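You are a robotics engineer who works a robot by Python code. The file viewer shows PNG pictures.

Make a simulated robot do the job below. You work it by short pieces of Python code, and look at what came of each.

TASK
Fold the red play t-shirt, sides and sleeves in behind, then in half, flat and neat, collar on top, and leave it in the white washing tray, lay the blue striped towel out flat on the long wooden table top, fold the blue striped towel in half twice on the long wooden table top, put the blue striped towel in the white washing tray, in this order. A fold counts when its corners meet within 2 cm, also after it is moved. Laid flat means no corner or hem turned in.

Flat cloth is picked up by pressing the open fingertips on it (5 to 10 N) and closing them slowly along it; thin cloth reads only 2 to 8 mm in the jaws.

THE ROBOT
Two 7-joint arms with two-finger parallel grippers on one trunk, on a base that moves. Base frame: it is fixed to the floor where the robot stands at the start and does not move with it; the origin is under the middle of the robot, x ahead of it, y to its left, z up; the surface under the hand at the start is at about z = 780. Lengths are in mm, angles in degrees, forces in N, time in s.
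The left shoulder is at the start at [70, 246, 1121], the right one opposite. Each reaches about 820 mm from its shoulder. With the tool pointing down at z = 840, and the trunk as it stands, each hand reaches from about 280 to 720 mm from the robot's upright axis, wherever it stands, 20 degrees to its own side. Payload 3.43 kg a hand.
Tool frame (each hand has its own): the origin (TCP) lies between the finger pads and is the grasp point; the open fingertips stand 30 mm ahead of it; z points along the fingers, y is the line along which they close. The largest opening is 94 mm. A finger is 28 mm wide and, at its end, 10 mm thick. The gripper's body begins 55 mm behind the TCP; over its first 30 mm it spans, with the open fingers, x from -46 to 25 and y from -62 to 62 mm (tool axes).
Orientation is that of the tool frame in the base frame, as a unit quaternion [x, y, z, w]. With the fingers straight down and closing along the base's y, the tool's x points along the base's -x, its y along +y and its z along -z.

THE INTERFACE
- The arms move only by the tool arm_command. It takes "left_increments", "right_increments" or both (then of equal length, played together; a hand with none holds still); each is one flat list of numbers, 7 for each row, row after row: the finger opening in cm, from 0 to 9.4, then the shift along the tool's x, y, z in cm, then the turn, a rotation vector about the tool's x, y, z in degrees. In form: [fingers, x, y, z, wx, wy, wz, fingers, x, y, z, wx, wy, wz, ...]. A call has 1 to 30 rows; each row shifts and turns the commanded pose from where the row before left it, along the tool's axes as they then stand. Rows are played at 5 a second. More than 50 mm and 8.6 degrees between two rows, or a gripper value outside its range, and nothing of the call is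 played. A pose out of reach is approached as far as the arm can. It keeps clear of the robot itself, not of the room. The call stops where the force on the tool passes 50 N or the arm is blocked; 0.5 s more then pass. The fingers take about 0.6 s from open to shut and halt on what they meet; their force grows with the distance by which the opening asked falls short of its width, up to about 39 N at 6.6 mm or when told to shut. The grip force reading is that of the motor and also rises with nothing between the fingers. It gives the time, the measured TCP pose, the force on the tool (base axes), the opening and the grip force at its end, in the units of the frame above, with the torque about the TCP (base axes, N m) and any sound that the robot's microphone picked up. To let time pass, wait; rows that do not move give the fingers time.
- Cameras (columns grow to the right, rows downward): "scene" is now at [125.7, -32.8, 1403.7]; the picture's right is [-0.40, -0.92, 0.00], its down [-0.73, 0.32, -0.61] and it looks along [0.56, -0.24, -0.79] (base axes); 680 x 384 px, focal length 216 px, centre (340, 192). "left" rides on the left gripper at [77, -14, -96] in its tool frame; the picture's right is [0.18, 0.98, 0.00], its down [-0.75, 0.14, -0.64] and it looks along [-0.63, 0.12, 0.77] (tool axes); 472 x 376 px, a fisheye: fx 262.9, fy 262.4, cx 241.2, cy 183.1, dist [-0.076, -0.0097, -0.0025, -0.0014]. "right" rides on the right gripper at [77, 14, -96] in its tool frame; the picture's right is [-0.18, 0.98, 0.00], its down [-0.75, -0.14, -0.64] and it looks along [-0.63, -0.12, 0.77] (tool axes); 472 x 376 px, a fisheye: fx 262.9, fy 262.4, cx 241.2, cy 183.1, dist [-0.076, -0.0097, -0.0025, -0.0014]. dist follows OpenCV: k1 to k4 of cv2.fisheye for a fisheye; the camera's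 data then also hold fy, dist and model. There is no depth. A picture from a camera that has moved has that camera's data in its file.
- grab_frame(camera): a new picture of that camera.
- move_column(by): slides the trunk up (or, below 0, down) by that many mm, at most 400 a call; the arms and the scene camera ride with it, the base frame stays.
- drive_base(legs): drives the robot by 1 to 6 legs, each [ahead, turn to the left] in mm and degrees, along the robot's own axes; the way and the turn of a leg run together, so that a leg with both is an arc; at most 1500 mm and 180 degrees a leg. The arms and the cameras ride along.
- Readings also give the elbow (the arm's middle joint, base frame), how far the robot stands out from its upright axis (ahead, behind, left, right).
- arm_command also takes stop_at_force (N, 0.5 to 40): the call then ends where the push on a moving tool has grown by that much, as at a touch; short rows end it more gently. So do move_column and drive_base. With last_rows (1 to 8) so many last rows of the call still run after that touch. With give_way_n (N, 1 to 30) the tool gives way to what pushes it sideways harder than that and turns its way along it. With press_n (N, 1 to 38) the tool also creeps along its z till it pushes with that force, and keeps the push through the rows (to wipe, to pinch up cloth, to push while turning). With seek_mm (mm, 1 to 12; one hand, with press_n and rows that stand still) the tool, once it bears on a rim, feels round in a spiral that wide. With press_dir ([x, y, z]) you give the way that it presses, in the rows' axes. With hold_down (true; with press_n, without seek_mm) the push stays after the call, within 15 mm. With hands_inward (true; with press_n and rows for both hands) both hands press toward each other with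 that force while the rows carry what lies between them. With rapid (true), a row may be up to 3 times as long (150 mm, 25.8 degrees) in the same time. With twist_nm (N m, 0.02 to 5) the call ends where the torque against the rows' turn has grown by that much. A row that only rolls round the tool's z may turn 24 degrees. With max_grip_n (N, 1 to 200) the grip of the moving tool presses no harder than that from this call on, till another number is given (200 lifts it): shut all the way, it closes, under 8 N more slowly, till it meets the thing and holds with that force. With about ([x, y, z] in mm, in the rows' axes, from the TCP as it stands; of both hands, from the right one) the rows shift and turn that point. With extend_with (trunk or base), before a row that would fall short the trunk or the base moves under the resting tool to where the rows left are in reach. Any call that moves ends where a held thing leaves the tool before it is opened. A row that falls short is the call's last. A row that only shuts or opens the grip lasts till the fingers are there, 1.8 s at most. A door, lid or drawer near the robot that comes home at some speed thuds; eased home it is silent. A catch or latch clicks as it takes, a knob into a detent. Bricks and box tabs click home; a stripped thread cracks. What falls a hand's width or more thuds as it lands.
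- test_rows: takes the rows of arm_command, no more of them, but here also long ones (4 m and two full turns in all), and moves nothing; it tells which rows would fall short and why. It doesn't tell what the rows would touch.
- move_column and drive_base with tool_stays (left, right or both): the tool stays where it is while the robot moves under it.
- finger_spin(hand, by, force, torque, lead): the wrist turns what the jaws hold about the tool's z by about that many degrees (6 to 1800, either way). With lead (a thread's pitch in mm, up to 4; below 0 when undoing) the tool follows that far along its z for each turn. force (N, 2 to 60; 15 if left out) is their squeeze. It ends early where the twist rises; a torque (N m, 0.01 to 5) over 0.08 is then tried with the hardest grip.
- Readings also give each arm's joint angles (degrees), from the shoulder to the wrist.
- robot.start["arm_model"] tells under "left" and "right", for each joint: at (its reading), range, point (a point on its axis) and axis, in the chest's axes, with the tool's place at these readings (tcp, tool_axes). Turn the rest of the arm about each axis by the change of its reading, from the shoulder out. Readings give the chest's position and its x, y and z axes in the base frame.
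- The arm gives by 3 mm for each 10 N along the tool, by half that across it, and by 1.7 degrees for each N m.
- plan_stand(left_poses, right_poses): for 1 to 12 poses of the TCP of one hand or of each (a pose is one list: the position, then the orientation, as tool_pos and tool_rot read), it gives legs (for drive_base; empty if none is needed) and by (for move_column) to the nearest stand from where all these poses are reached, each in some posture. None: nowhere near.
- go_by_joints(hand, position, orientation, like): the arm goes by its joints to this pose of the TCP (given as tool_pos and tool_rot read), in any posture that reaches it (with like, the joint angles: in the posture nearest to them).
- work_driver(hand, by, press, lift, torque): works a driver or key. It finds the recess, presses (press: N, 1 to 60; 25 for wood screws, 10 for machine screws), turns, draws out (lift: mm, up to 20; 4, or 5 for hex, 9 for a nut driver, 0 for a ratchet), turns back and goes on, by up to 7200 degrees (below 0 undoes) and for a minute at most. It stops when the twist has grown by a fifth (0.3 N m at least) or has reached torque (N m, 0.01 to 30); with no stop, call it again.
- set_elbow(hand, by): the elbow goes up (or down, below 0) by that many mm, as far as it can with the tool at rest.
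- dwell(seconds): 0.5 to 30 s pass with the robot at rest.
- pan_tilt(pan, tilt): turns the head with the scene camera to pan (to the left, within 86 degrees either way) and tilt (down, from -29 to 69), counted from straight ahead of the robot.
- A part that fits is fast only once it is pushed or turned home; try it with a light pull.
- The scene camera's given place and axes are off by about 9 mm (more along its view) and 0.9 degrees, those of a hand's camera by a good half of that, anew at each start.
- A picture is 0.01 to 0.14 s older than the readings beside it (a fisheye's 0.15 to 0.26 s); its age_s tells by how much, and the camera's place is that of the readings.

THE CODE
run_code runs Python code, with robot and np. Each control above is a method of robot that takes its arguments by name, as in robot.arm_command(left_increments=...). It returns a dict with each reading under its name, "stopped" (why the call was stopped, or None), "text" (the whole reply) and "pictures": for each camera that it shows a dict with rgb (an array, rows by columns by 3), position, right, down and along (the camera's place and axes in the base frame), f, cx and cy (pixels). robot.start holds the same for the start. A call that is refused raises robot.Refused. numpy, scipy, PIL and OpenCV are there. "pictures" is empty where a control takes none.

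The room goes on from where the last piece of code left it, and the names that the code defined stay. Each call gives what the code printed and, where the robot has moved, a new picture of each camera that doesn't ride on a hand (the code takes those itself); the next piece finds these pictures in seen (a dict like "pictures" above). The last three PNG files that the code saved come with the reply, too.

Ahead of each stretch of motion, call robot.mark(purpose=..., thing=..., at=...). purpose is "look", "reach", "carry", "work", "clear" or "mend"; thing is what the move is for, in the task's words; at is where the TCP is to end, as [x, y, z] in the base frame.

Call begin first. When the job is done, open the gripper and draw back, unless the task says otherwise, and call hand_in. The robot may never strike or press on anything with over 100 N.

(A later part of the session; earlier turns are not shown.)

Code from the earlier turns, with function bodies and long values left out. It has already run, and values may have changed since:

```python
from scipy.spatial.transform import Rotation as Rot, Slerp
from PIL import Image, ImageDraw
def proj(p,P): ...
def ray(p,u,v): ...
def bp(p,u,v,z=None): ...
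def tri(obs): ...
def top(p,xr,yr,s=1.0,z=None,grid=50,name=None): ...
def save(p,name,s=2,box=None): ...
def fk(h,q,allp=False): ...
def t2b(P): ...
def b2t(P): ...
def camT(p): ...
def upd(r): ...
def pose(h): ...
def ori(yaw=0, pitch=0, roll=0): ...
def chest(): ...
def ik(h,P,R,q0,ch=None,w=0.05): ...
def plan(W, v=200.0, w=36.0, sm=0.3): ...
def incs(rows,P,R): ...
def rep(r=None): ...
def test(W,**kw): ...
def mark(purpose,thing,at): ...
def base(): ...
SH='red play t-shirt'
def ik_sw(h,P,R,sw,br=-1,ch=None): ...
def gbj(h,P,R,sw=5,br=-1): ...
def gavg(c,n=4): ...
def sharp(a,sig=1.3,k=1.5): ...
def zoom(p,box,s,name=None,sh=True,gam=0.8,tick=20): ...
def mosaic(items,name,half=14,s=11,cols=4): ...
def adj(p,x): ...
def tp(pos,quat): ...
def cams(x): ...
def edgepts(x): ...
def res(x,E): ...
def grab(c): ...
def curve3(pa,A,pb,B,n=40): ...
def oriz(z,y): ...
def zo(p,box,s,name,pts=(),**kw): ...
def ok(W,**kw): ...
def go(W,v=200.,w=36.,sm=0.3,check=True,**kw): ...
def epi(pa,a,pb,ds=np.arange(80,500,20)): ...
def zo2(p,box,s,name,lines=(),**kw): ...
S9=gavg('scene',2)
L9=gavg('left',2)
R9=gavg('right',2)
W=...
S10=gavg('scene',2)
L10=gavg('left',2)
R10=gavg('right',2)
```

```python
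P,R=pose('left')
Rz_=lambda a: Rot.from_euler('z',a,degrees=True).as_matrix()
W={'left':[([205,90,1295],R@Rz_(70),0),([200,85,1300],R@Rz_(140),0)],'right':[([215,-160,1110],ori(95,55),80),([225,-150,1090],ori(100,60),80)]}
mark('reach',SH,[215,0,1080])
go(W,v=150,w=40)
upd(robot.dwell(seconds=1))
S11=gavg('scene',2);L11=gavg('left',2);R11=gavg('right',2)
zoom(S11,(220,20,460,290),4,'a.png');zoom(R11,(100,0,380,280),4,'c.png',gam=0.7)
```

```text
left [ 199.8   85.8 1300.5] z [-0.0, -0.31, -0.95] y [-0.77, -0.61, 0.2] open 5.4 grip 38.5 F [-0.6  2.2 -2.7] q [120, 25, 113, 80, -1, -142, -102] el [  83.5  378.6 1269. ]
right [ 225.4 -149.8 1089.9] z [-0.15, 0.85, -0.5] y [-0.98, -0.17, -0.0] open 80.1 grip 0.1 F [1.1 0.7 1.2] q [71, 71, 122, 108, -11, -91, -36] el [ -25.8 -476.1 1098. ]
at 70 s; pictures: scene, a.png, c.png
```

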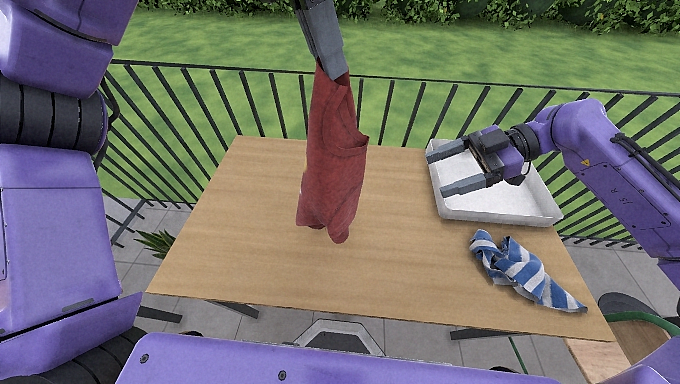

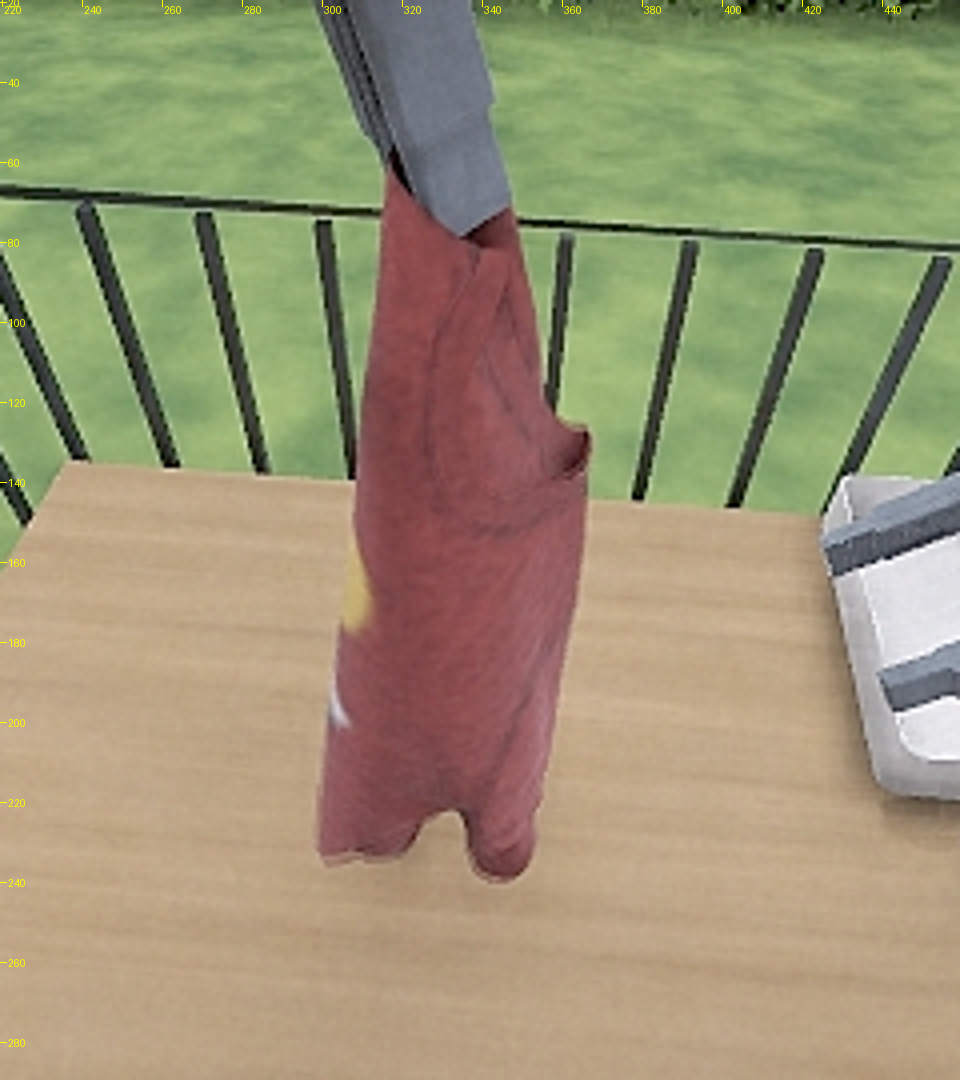

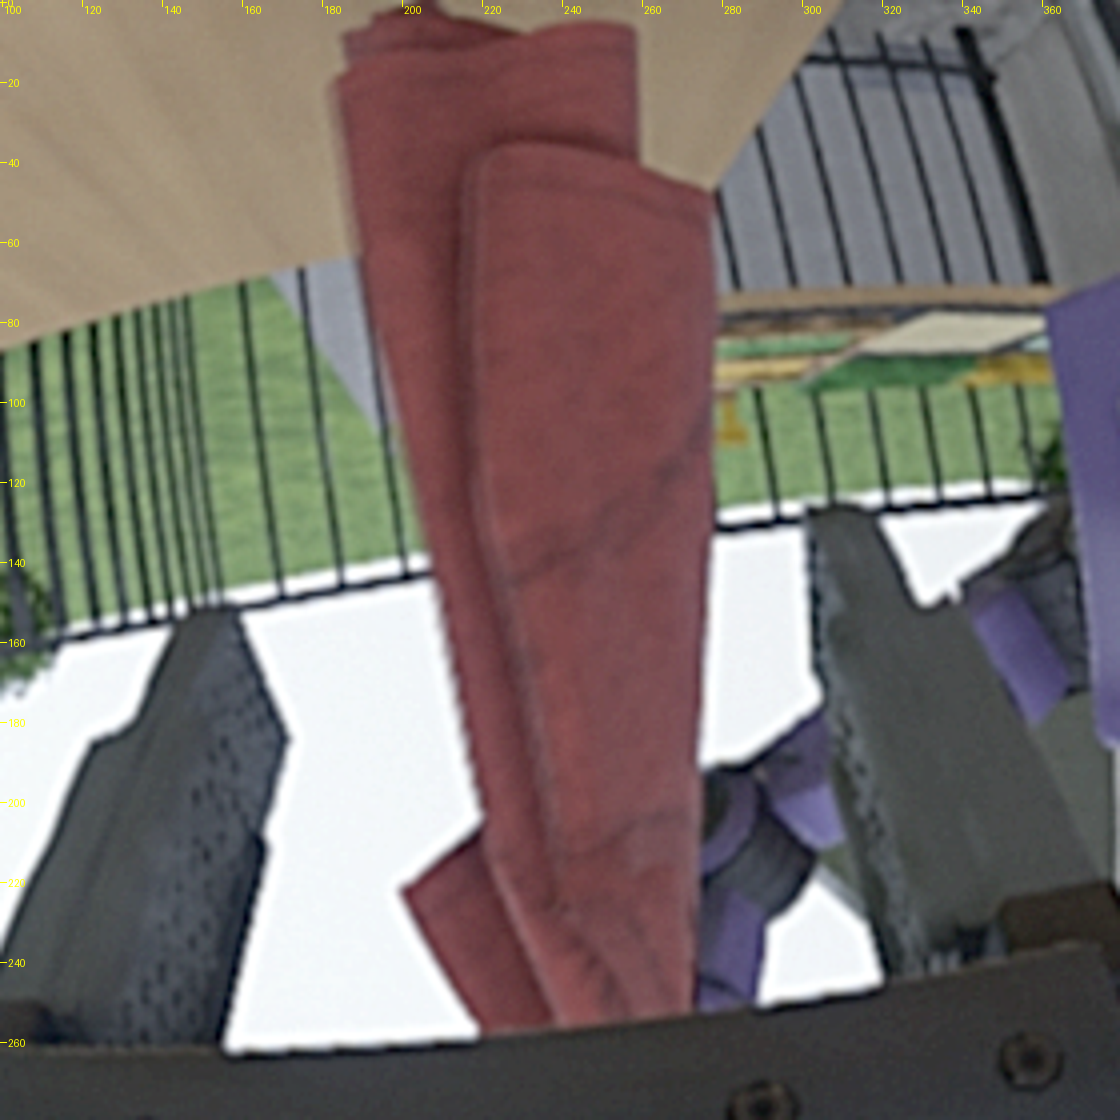

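```python
ed=[(240,232),(236,212),(231,180),(225,145),(218,110),(215,75),(217,42)]
sil=[(366.5,126),(366,140),(364.5,160),(361,180),(357.5,200),(354.5,220),(352,235),(346,240)]
curve3(R11,ed,S11,sil)
zo2(S11,(290,100,380,250),7,'a.png',[epi(R11,a,S11,np.arange(150,420,10)) for a in [(238,226),(236,212),(225,145),(276,108),(277,48),(220,37),(273,202)]],gam=0.7)
zoom(L11,(100,0,380,200),3.5,'b.png',gam=0.7)
print(R11['position'])
```

```text
(240, 232) [366.3 131.5] [ 218.4   20.3 1172. ] 0.1
(236, 212) [365.8 143.3] [ 219.    18.4 1146.2] 0.1
(231, 180) [364.6 158.2] [ 218.9   16.6 1108.8] 0.2
(225, 145) [362.4 171.8] [ 219.2   17.1 1069.2] 0.0
(218, 110) [360.4 183.2] [ 220.7   17.8 1029.2] 0.0
(215, 75) [358.4 195. ] [218.1  19.  987.2] 0.0
(217, 42) [356.3 207.8] [209.7  20.3 943.6] 0.3
[ 227.7 -271.9 1067.3]
at 70 s; pictures: a.png, b.png
```

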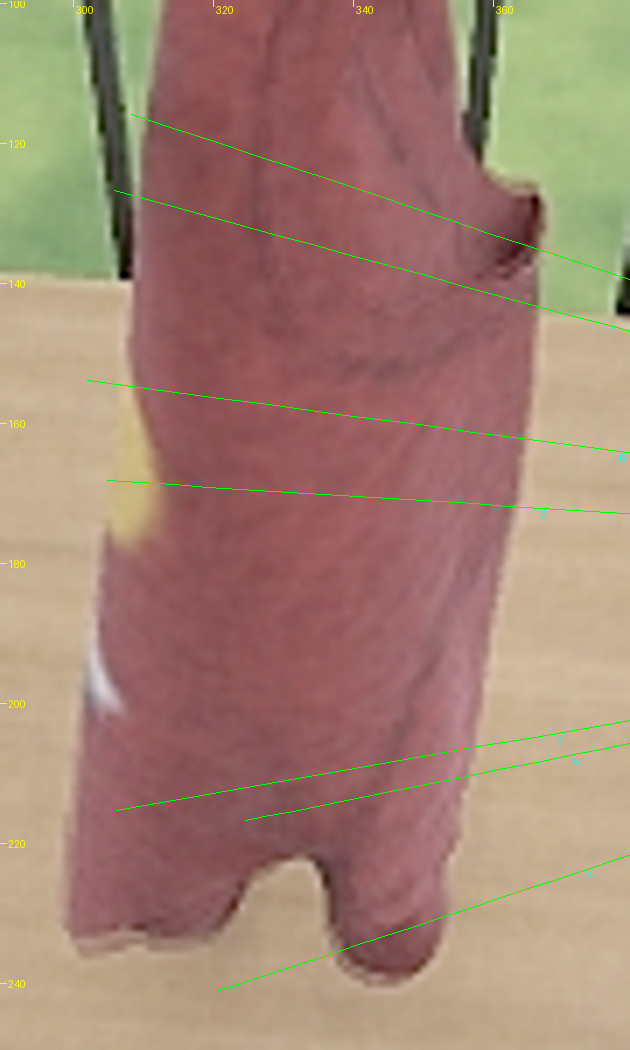

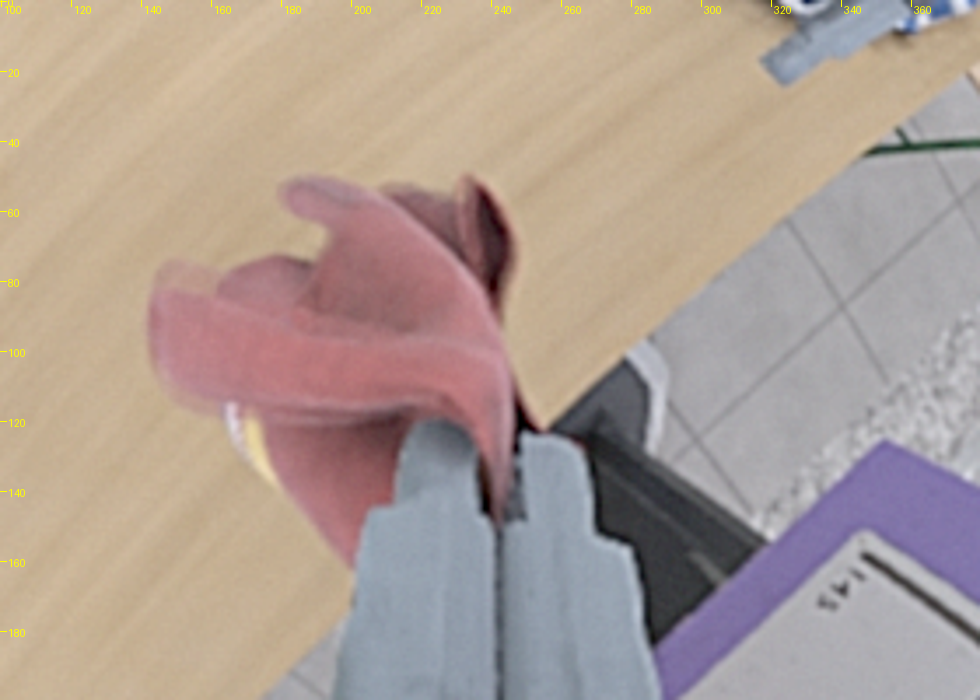

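```python
curve3(R11,[(225,145),(240,138),(255,126),(268,116),(276,108)],S11,[(362,170),(358,180),(352,194),(346,206),(341,218),(338,225)])
curve3(R11,[(240,212),(255,207),(272,202)],S11,[(364,143),(356,148),(345,152),(335,151),(328,143)])
print(tri([(R11,277,48),(S11,341,236)]))
print(tri([(L11,234,49),(S11,366.5,127)]),tri([(L11,234,49),(R11,239,228)]))
for a in [(182,52),(205,55),(150,78)]:
    o=L11['position'];d=ray(L11,*a); print(a,[ (o+d*(z-o[2])/d[2]).round() for z in(1150,1050,950)])
```

```text
(225, 145) [361.3 171.7] [ 219.1   19.4 1069.3] 0.1
(240, 138) [358.1 179.8] [ 200.9   24.9 1064. ] 0.1
(255, 126) [353.5 190.6] [ 180.7   32.5 1052.6] 0.1
(268, 116) [348.6 200.9] [ 161.6   40.6 1042.1] 0.0
(276, 108) [345.  208.4] [ 148.6   46.5 1032.7] 0.0
(240, 212) [362.9 143.7] [ 214.4   23.6 1148.6] 0.0
(255, 207) [351.3 149.7] [ 194.    43.  1150.9] 0.0
(272, 202) [335.1 151. ] [ 170.9   69.2 1159.3] 5.4
(array([128.8,  52.1, 947.2]), [1.7390020680373546, 1.73900206803737])
(array([ 227.9,   21.9, 1173.9]), [1.6007198809561496, 1.6007198809561396]) (array([ 222.7,   21.7, 1166.5]), [4.064165731191726, 4.064165731191768])
(182, 52) [array([ 257.,   58., 1150.]), array([ 257.,   54., 1050.]), array([256.,  50., 950.])]
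(205, 55) [array([ 239.,   44., 1150.]), array([ 231.,   35., 1050.]), array([224.,  26., 950.])]
(150, 78) [array([ 261.,   98., 1150.]), array([ 261.,  109., 1050.]), array([262., 120., 950.])]
at 70 s; pictures: none, as the robot has not moved
```

```python
Rg=ori(142,74); tip=np.array([197,29,1085.]); Pg=tip-30*Rg[:,2]
mark('reach',SH,Pg)
go({'right':[([275,-75,1108],ori(128,70),50),(Pg-42*Rg[:,2],Rg,44)]},v=150,w=40)
R12=gavg('right',2);S12=gavg('scene',2)
zo(R12,(120,20,360,260),4,'c.png',[[219,18,1069],[219,18,1090],[219,18,1110],[219,19,1150]],gam=0.7);zoom(S12,(280,80,440,250),6,'a.png')
```

```text
left [ 200.1   85.5 1300.2] z [-0.0, -0.31, -0.95] y [-0.77, -0.61, 0.2] open 5.4 grip 40.0 F [-0.7 -1.1 -1.2] q [120, 25, 113, 79, -1, -142, -102] el [  83.8  377.7 1269. ]
right [ 250.9  -13.3 1104.8] z [-0.76, 0.59, -0.27] y [-0.61, -0.79, -0.0] open 44.1 grip 0.1 F [0.8 2.1 0.1] q [81, 26, 111, 69, 22, -132, -32] el [ 126.2 -314.2 1089. ]
at 76 s; pictures: scene, c.png, a.png
```

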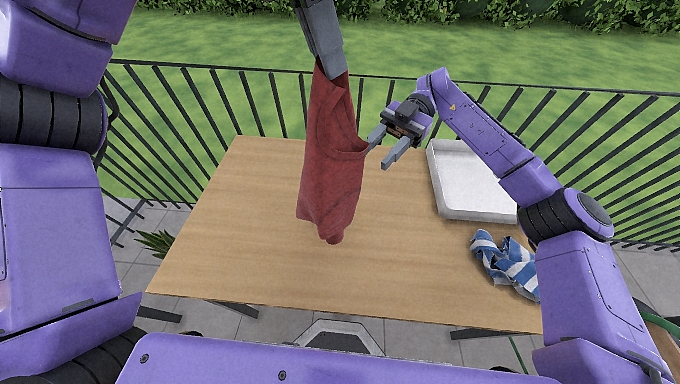

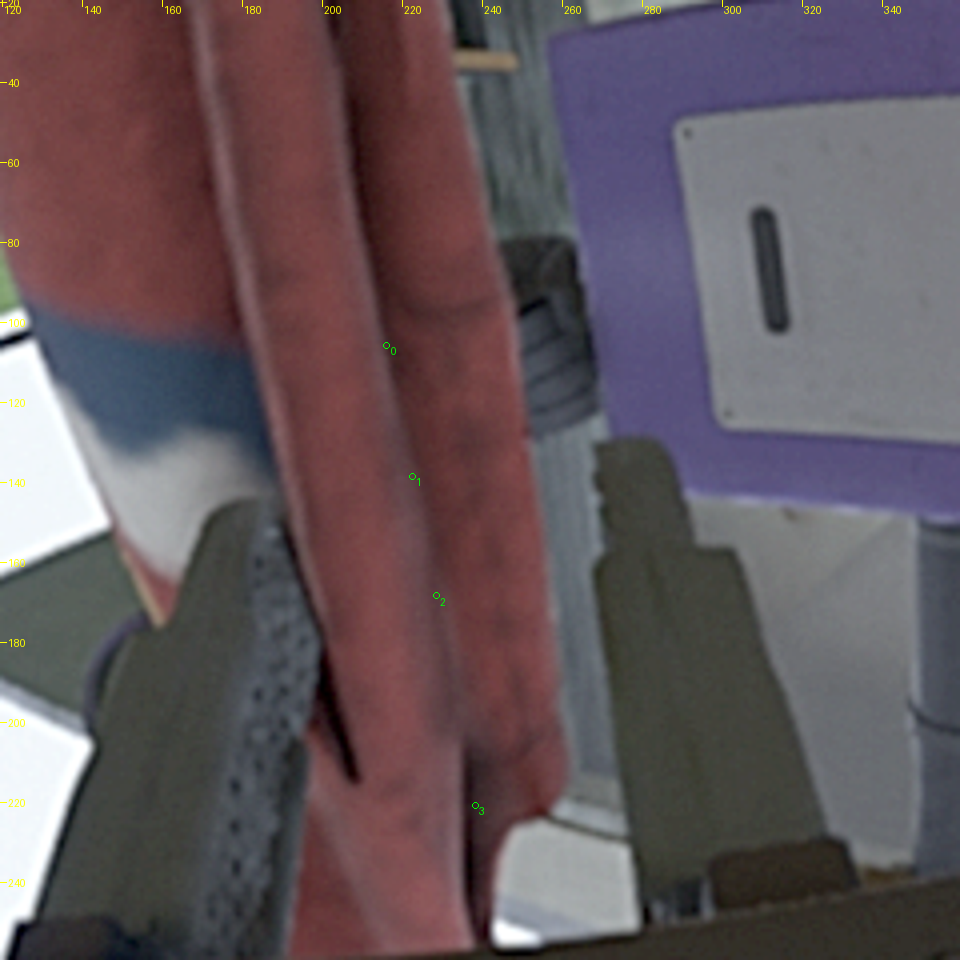

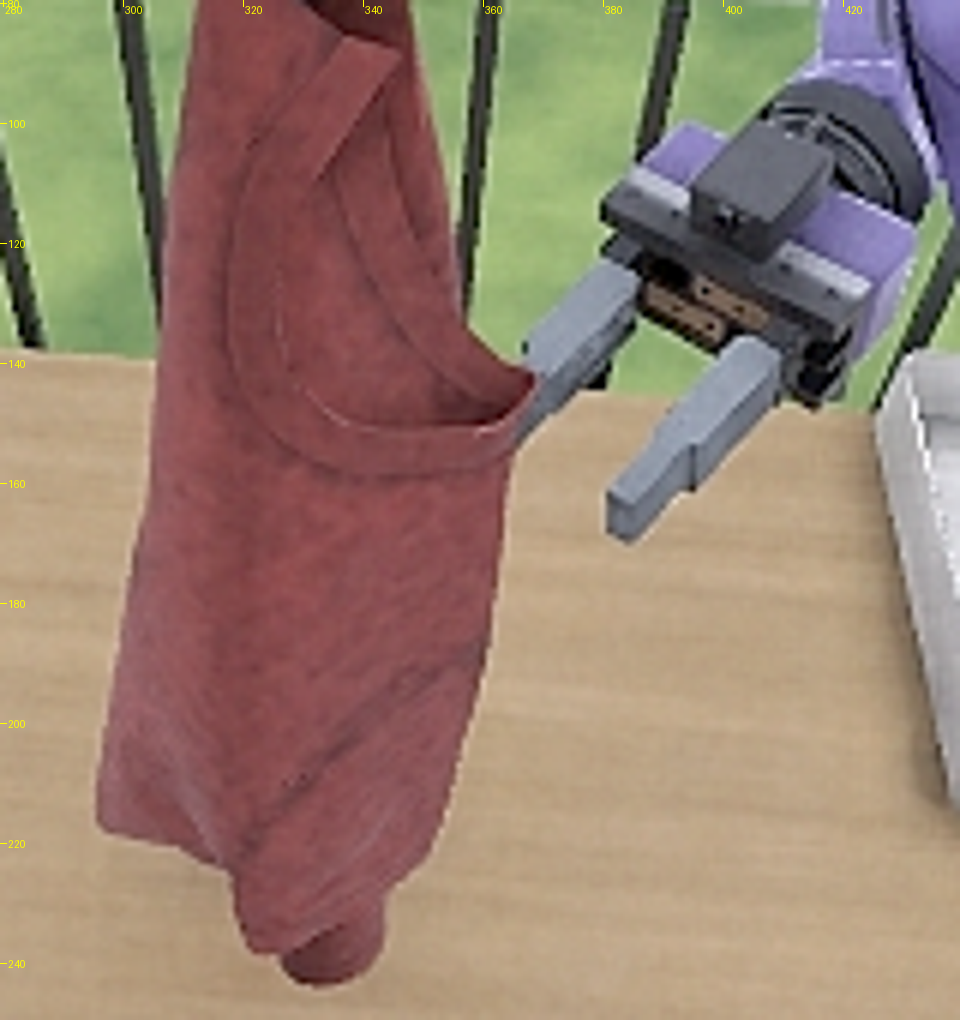

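```python
R12=gavg('right',2);S12=gavg('scene',2);L12=gavg('left',2)
sil=[(368.5,142),(365,155),(363,170),(361,186),(357,200),(352,218),(346,228)]
curve3(R12,[(255,222),(250,205),(246,175),(239,135),(232,97),(222,50)],S12,sil)
curve3(R12,[(246,94),(232,97),(218,95)],S12,[(361,186),(348,193),(335,205),(320,222)])
P,R=pose('right')
zo(R12,(120,20,360,260),4,'c.png',gam=0.7);zo(L12,(130,20,310,180),5,'b.png',[P+R@[0,22,30],P+R@[0,-22,30],P+R@[0,22,72],P+R@[0,-22,72]],gam=0.7)
```

```text
(255, 222) [368.3 142.6] [ 206.4   15.  1157.4] 0.0
(250, 205) [366.7 148.7] [ 207.1   16.2 1142.6] 0.0
(246, 175) [364.5 158.7] [ 204.1   17.8 1120.7] 0.0
(239, 135) [363.1 169.4] [ 204.    17.6 1091.9] 0.1
(232, 97) [362.1 177.6] [ 204.8   17.2 1066.1] 0.0
(222, 50) [360.8 186.8] [ 206.    17.  1033.9] 0.0
(246, 94) [346.5 194.4] [ 156.6   45.5 1069.5] 0.0
(232, 97) [348. 193.] [ 166.8   46.2 1067.1] 5.1
(218, 95) [348. 193.] [ 175.2   48.4 1061. ] 9.0
at 82 s; pictures: c.png, b.png
```

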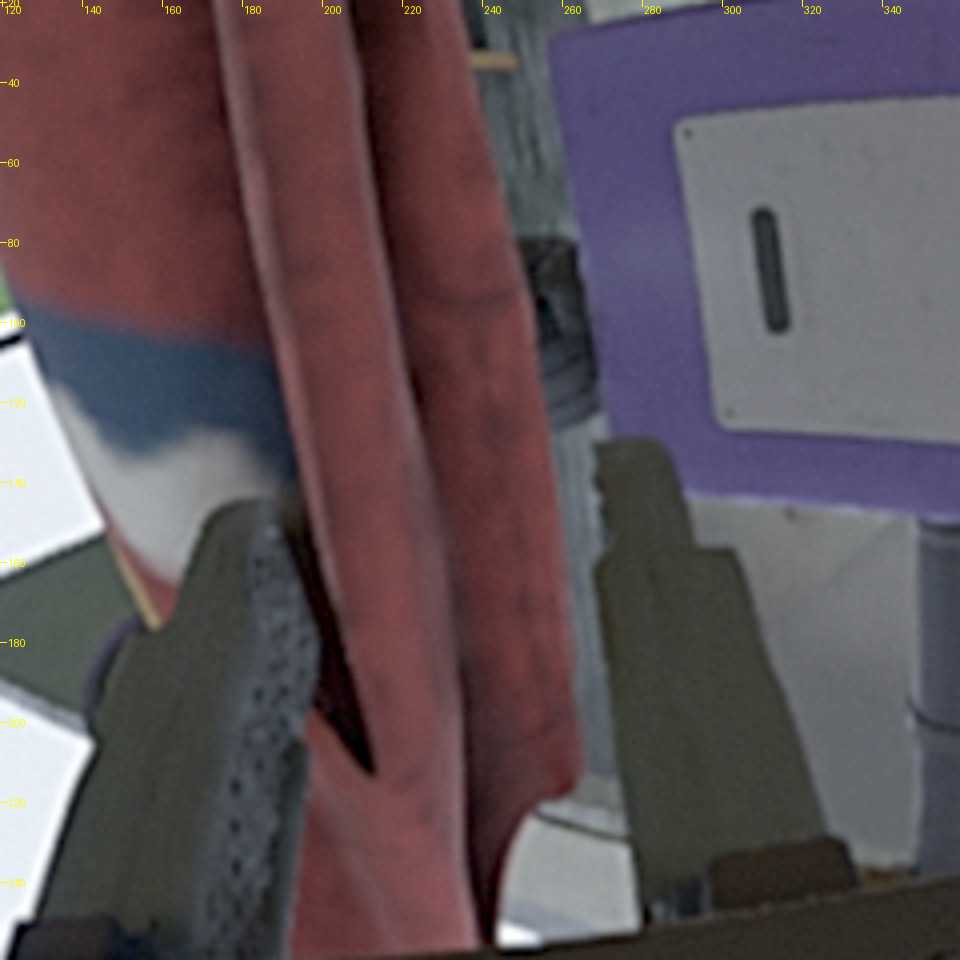

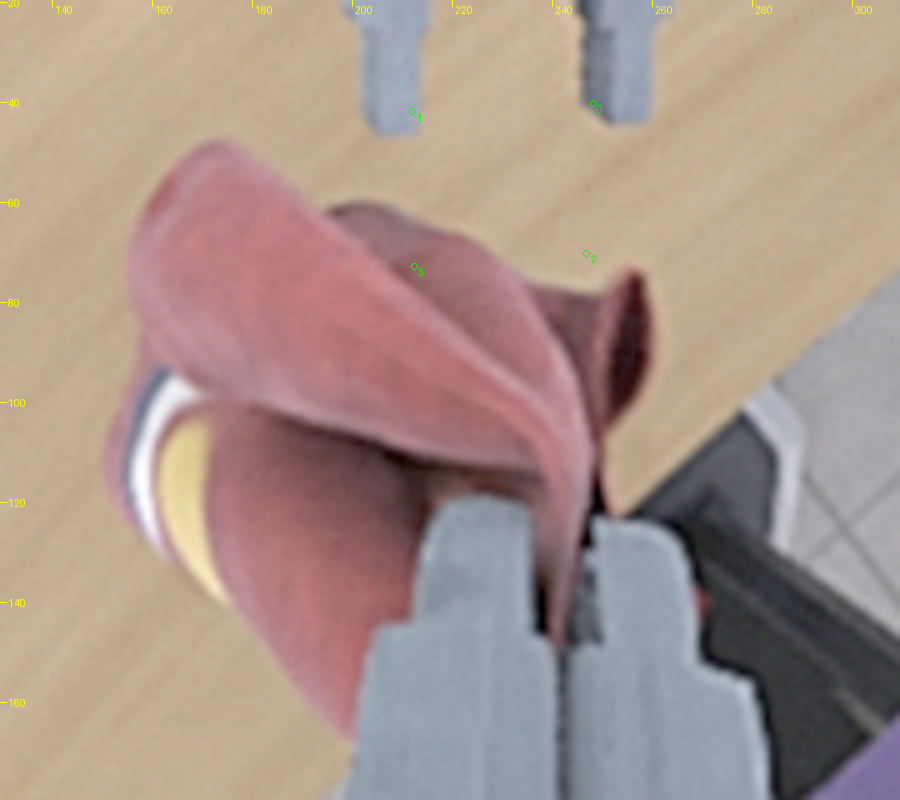

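```python
upd(robot.dwell(seconds=3))
Ra=grab('right');R12=grab('right');S12=grab('scene');L12=grab('left')
print(np.abs(Ra['rgb'].astype(int)-R12['rgb']).max())
P,R=pose('right')
zo(R12,(120,20,360,260),4,'c.png',[[205,17,1066],[205,17,1092],[205,17,1120]],gam=0.7);zo(L12,(130,20,310,180),5,'b.png',[[205,17,1066],[205,17,1092],[205,17,1157]],gam=0.7)
zo(S12,(280,80,440,250),6,'a.png',[[205,17,1066],[205,17,1092],[205,17,1157]])
```

```text
63
at 91 s; pictures: scene, c.png, b.png, a.png
```

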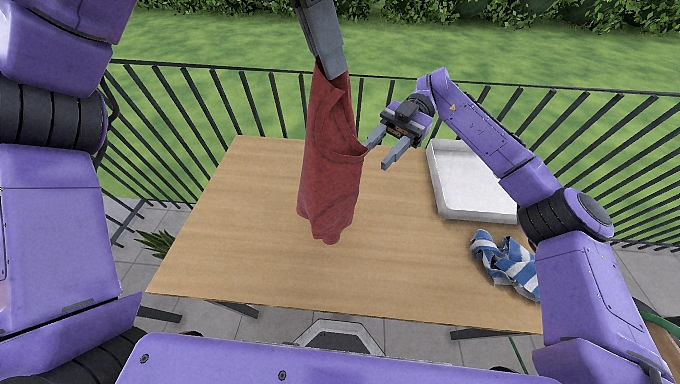

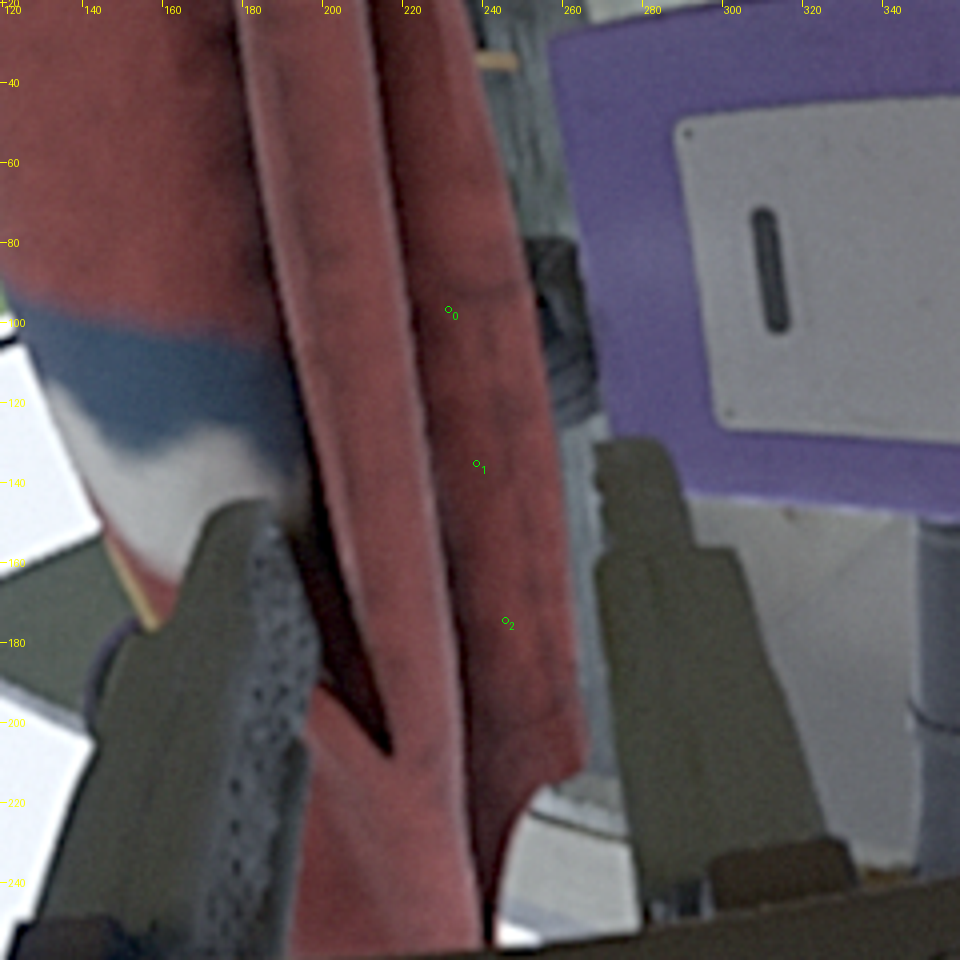

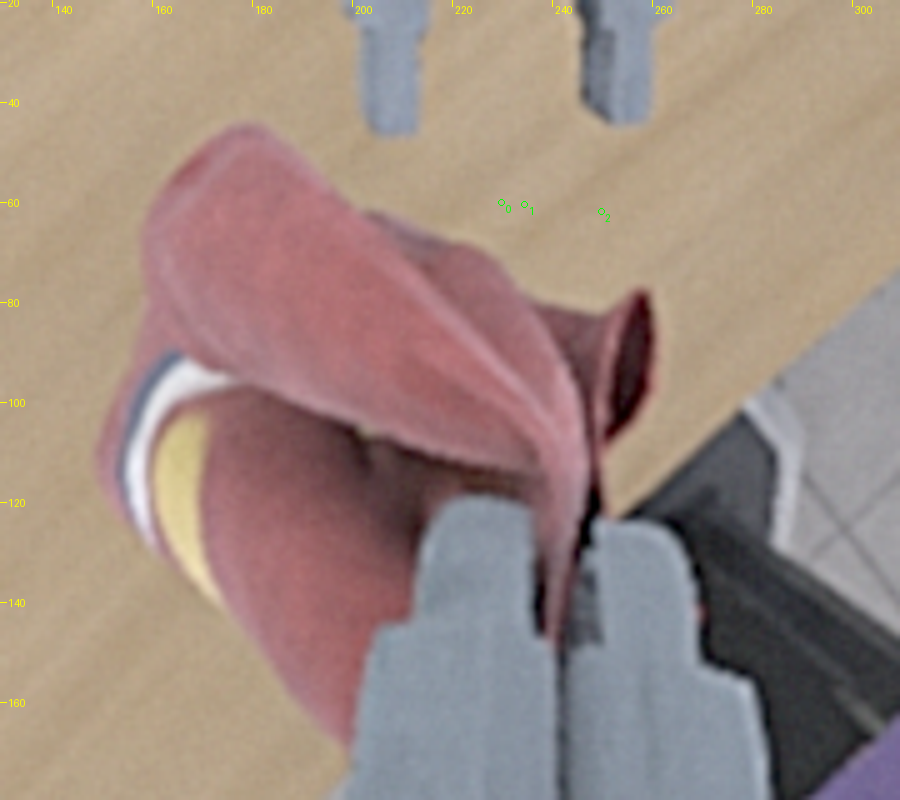

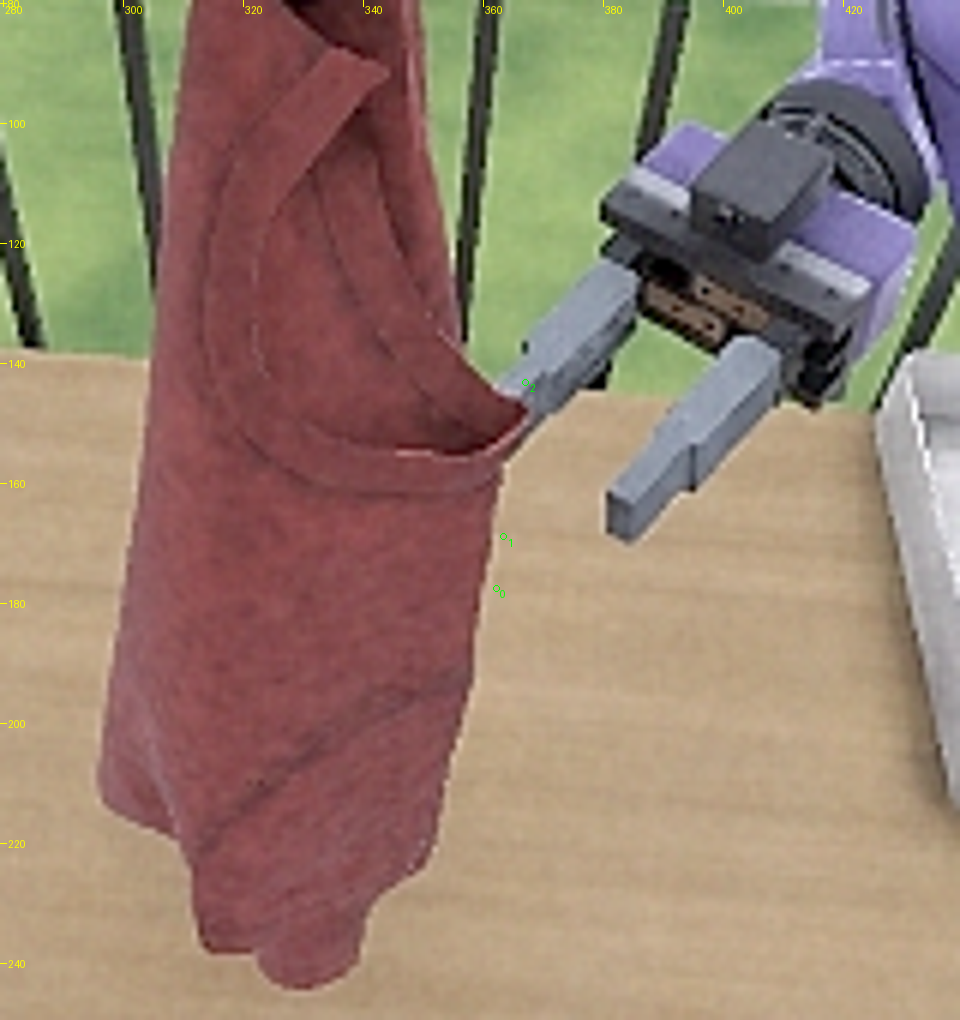

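```python
def redmask(a):
    a=a.astype(float); return (a[...,0]>1.45*a[...,1])&(a[...,0]>1.25*a[...,2])&(a[...,0]>40)
ims=[]
for i in range(10):
    r=robot.grab_frame(camera='scene'); a=r['pictures']['scene']['rgb']; m=redmask(a)[100:260,280:380]
    vs,us=np.nonzero(m); k=us.max(); print(r['t'],k+280,vs[us==k].mean()+100,us.mean().round(2),vs.mean().round(2),m.sum())
    ims.append(a[70:250,285:380])
Image.fromarray(np.hstack(ims[::2])).resize((95*5*3,540),Image.BICUBIC).save('a.png')
```

```text
Traceback (most recent call last):
  File "code35", line 7, in <module>
    vs,us=np.nonzero(m); k=us.max(); print(r['t'],k+280,vs[us==k].mean()+100,us.mean().round(2),vs.mean().round(2),m.sum())
                                           ~^^^^^
KeyError: 't'
at 94 s; pictures: none, as the robot has not moved
```

```python
ims=[]
for i in range(12):
    r=robot.grab_frame(camera='scene'); a=r['pictures']['scene']['rgb']; m=redmask(a)[100:260,280:380]
    vs,us=np.nonzero(m); k=us.max(); print(r['text'][:40].replace('\n',' '),k+280,vs[us==k].mean()+100,us.mean().round(2),vs.mean().round(2),m.sum())
    ims.append(a[70:250,285:380])
Image.fromarray(np.hstack(ims[::3])).resize((95*4*3,540),Image.BICUBIC).save('a.png')
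```

```text
taken 368 151.0 49.84 68.8 7206
taken 367 149.0 49.71 68.69 7214
taken 368 151.0 49.85 68.75 7227
taken 367 150.5 49.71 68.84 7207
taken 368 151.0 49.78 68.86 7210
taken 368 151.0 49.91 68.69 7220
taken 368 151.0 49.84 68.82 7209
taken 367 150.0 49.72 68.76 7195
taken 367 150.33333333333334 49.83 68.7 7230
taken 367 150.0 49.91 68.8 7210
taken 367 150.5 49.81 68.84 7199
taken 368 151.0 49.74 68.76 7215
at 104 s; pictures: a.png
```

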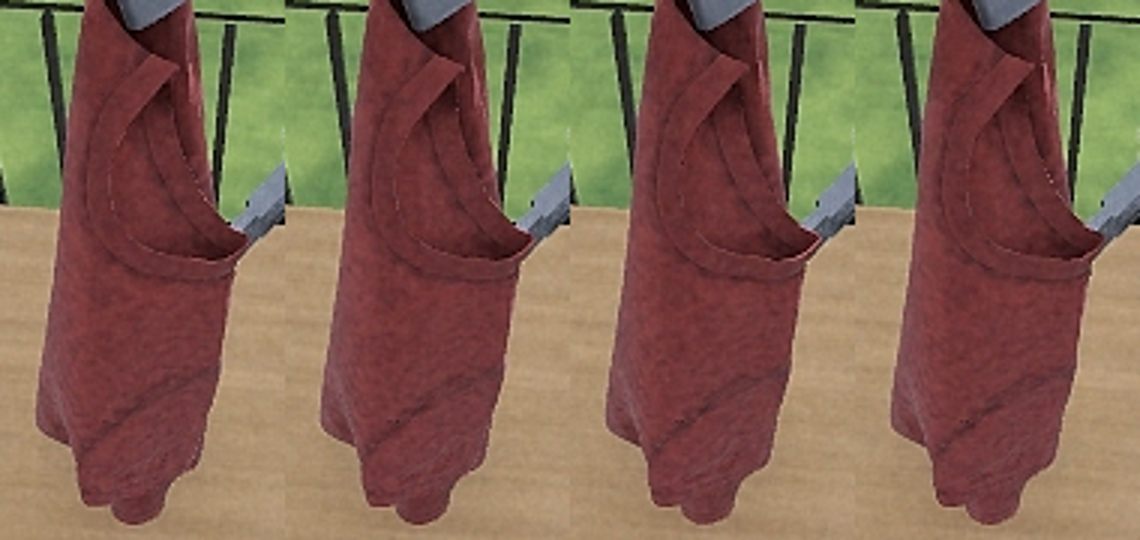

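```python
R12=gavg('right',2);S12=gavg('scene',2);L12=gavg('left',2)
m=redmask(S12['rgb']); sil=[(np.nonzero(m[v,280:380])[0].max()+280.5,v) for v in range(150,222,8)]; print(sil)
curve3(R12,[(258,210),(254,190),(250,165),(245,125),(239,93),(230,50)],S12,sil)
P,R=pose('right')
zo(R12,(120,20,360,260),4,'c.png',gam=0.7)
pts=[[190,25,z] for z in(1060,1090,1150)]+[[215,40,1090],[225,50,1090]]
zo(L12,(130,20,310,180),5,'b.png',pts,gam=0.7)
```

```text
[(np.float64(366.5), 150), (np.float64(362.5), 158), (np.float64(361.5), 166), (np.float64(359.5), 174), (np.float64(358.5), 182), (np.float64(357.5), 190), (np.float64(356.5), 198), (np.float64(353.5), 206), (np.float64(352.5), 214)]
(258, 210) [366.5 150. ] [ 197.    17.4 1151. ] 1.7
(254, 190) [363.8 155.3] [ 195.8   20.5 1136.9] 0.1
(250, 165) [361.8 163.7] [ 193.5   22.2 1117.9] 0.0
(245, 125) [359.3 175.8] [ 189.1   24.3 1088.9] 0.1
(239, 93) [358.3 183.3] [ 189.6   24.2 1065.2] 0.0
(230, 50) [357.2 192.3] [ 190.9   24.1 1033. ] 0.0
at 104 s; pictures: c.png, b.png
```

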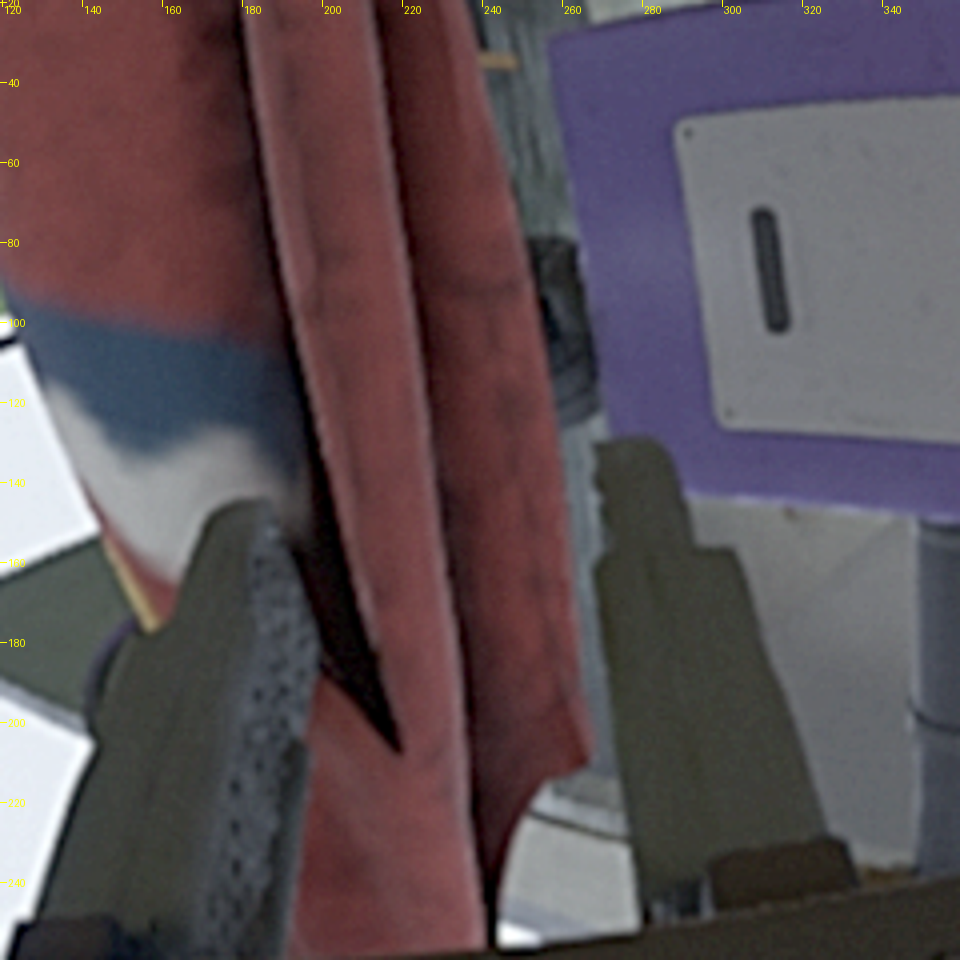

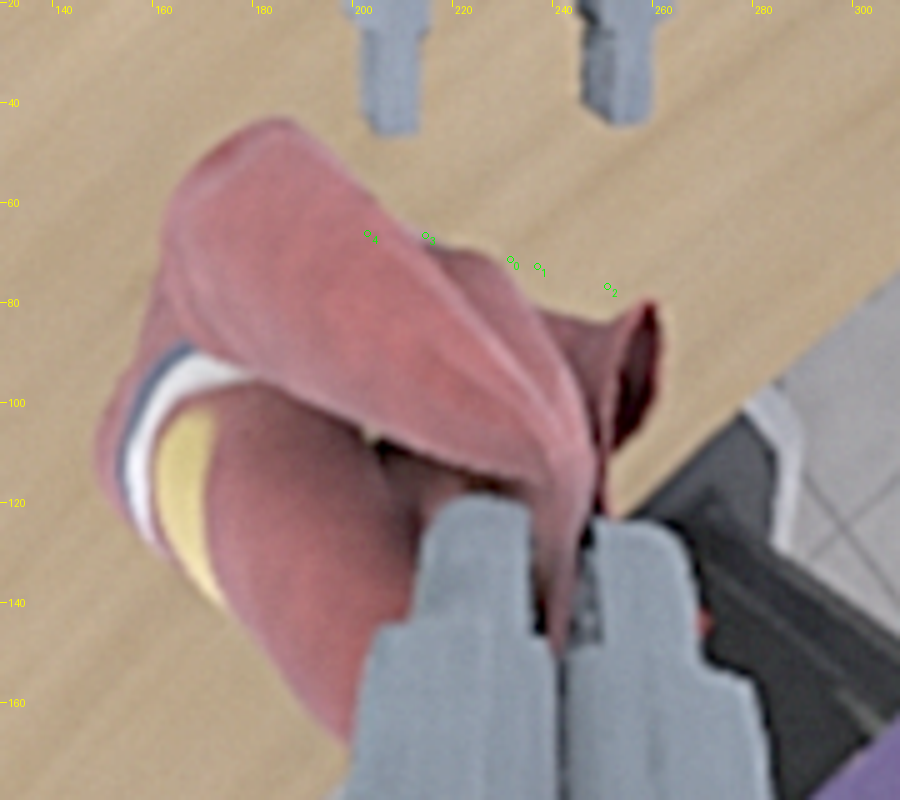

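```python
P,R=pose('right'); o=R12['position']
for lab,uv,ds in(('nose',(245,125),(175,185,195)),('front sil',(258,125),(195,210,225)),('fold near bd',(226,128),(165,180,195)),('fold far bd',(200,130),(165,180,195))):
    print(lab,[(R.T@(o+d*ray(R12,*uv)-P)).round() for d in ds])
print(R.T@(np.array([185,27,1087])-P))
```

```text
nose [array([ 1.,  9., 63.]), array([-3.,  8., 72.]), array([-8.,  8., 81.])]
front sil [array([-9., 17., 80.]), array([-16.,  17.,  94.]), array([-23.,  17., 107.])]
fold near bd [array([ 6., -2., 53.]), array([-1., -4., 66.]), array([-7., -6., 80.])]
fold far bd [array([  9., -18.,  51.]), array([  2., -22.,  64.]), array([ -4., -25.,  77.])]
[-4.2  8.6 79.3]
at 104 s; pictures: none, as the robot has not moved
```

```python
P,R=pose('right')
mark('reach',SH,P+R@[-4,11,73])
go({'right':[(P+R@[-3,17,30],R,30),(P+R@[-4,13,45],R,30),(P+R@[-4,12,73],R,30)]},v=[80,50,50])
R13=gavg('right',1);L13=gavg('left',1);S13=gavg('scene',1)
zo(R13,(120,20,360,260),4,'c.png',gam=0.7);zo(L13,(130,20,310,180),5,'b.png',gam=0.7);zo(S13,(280,80,440,250),6,'a.png')
```

```text
left [ 200.1   85.6 1300.2] z [-0.0, -0.31, -0.95] y [-0.77, -0.61, 0.2] open 5.7 grip 39.0 F [0.1 0.3 0.1] q [120, 25, 113, 80, -1, -142, -102] el [  84.8  378.  1269. ]
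right [ 187.5   20.6 1088.7] z [-0.76, 0.59, -0.28] y [-0.62, -0.79, -0.0] open 29.1 grip 0.0 F [ 1.3  1.7 -0.2] q [74, 30, 115, 88, 7, -114, -37] el [ 112.4 -333.3 1060. ]
at 109 s; pictures: scene, c.png, b.png, a.png
```

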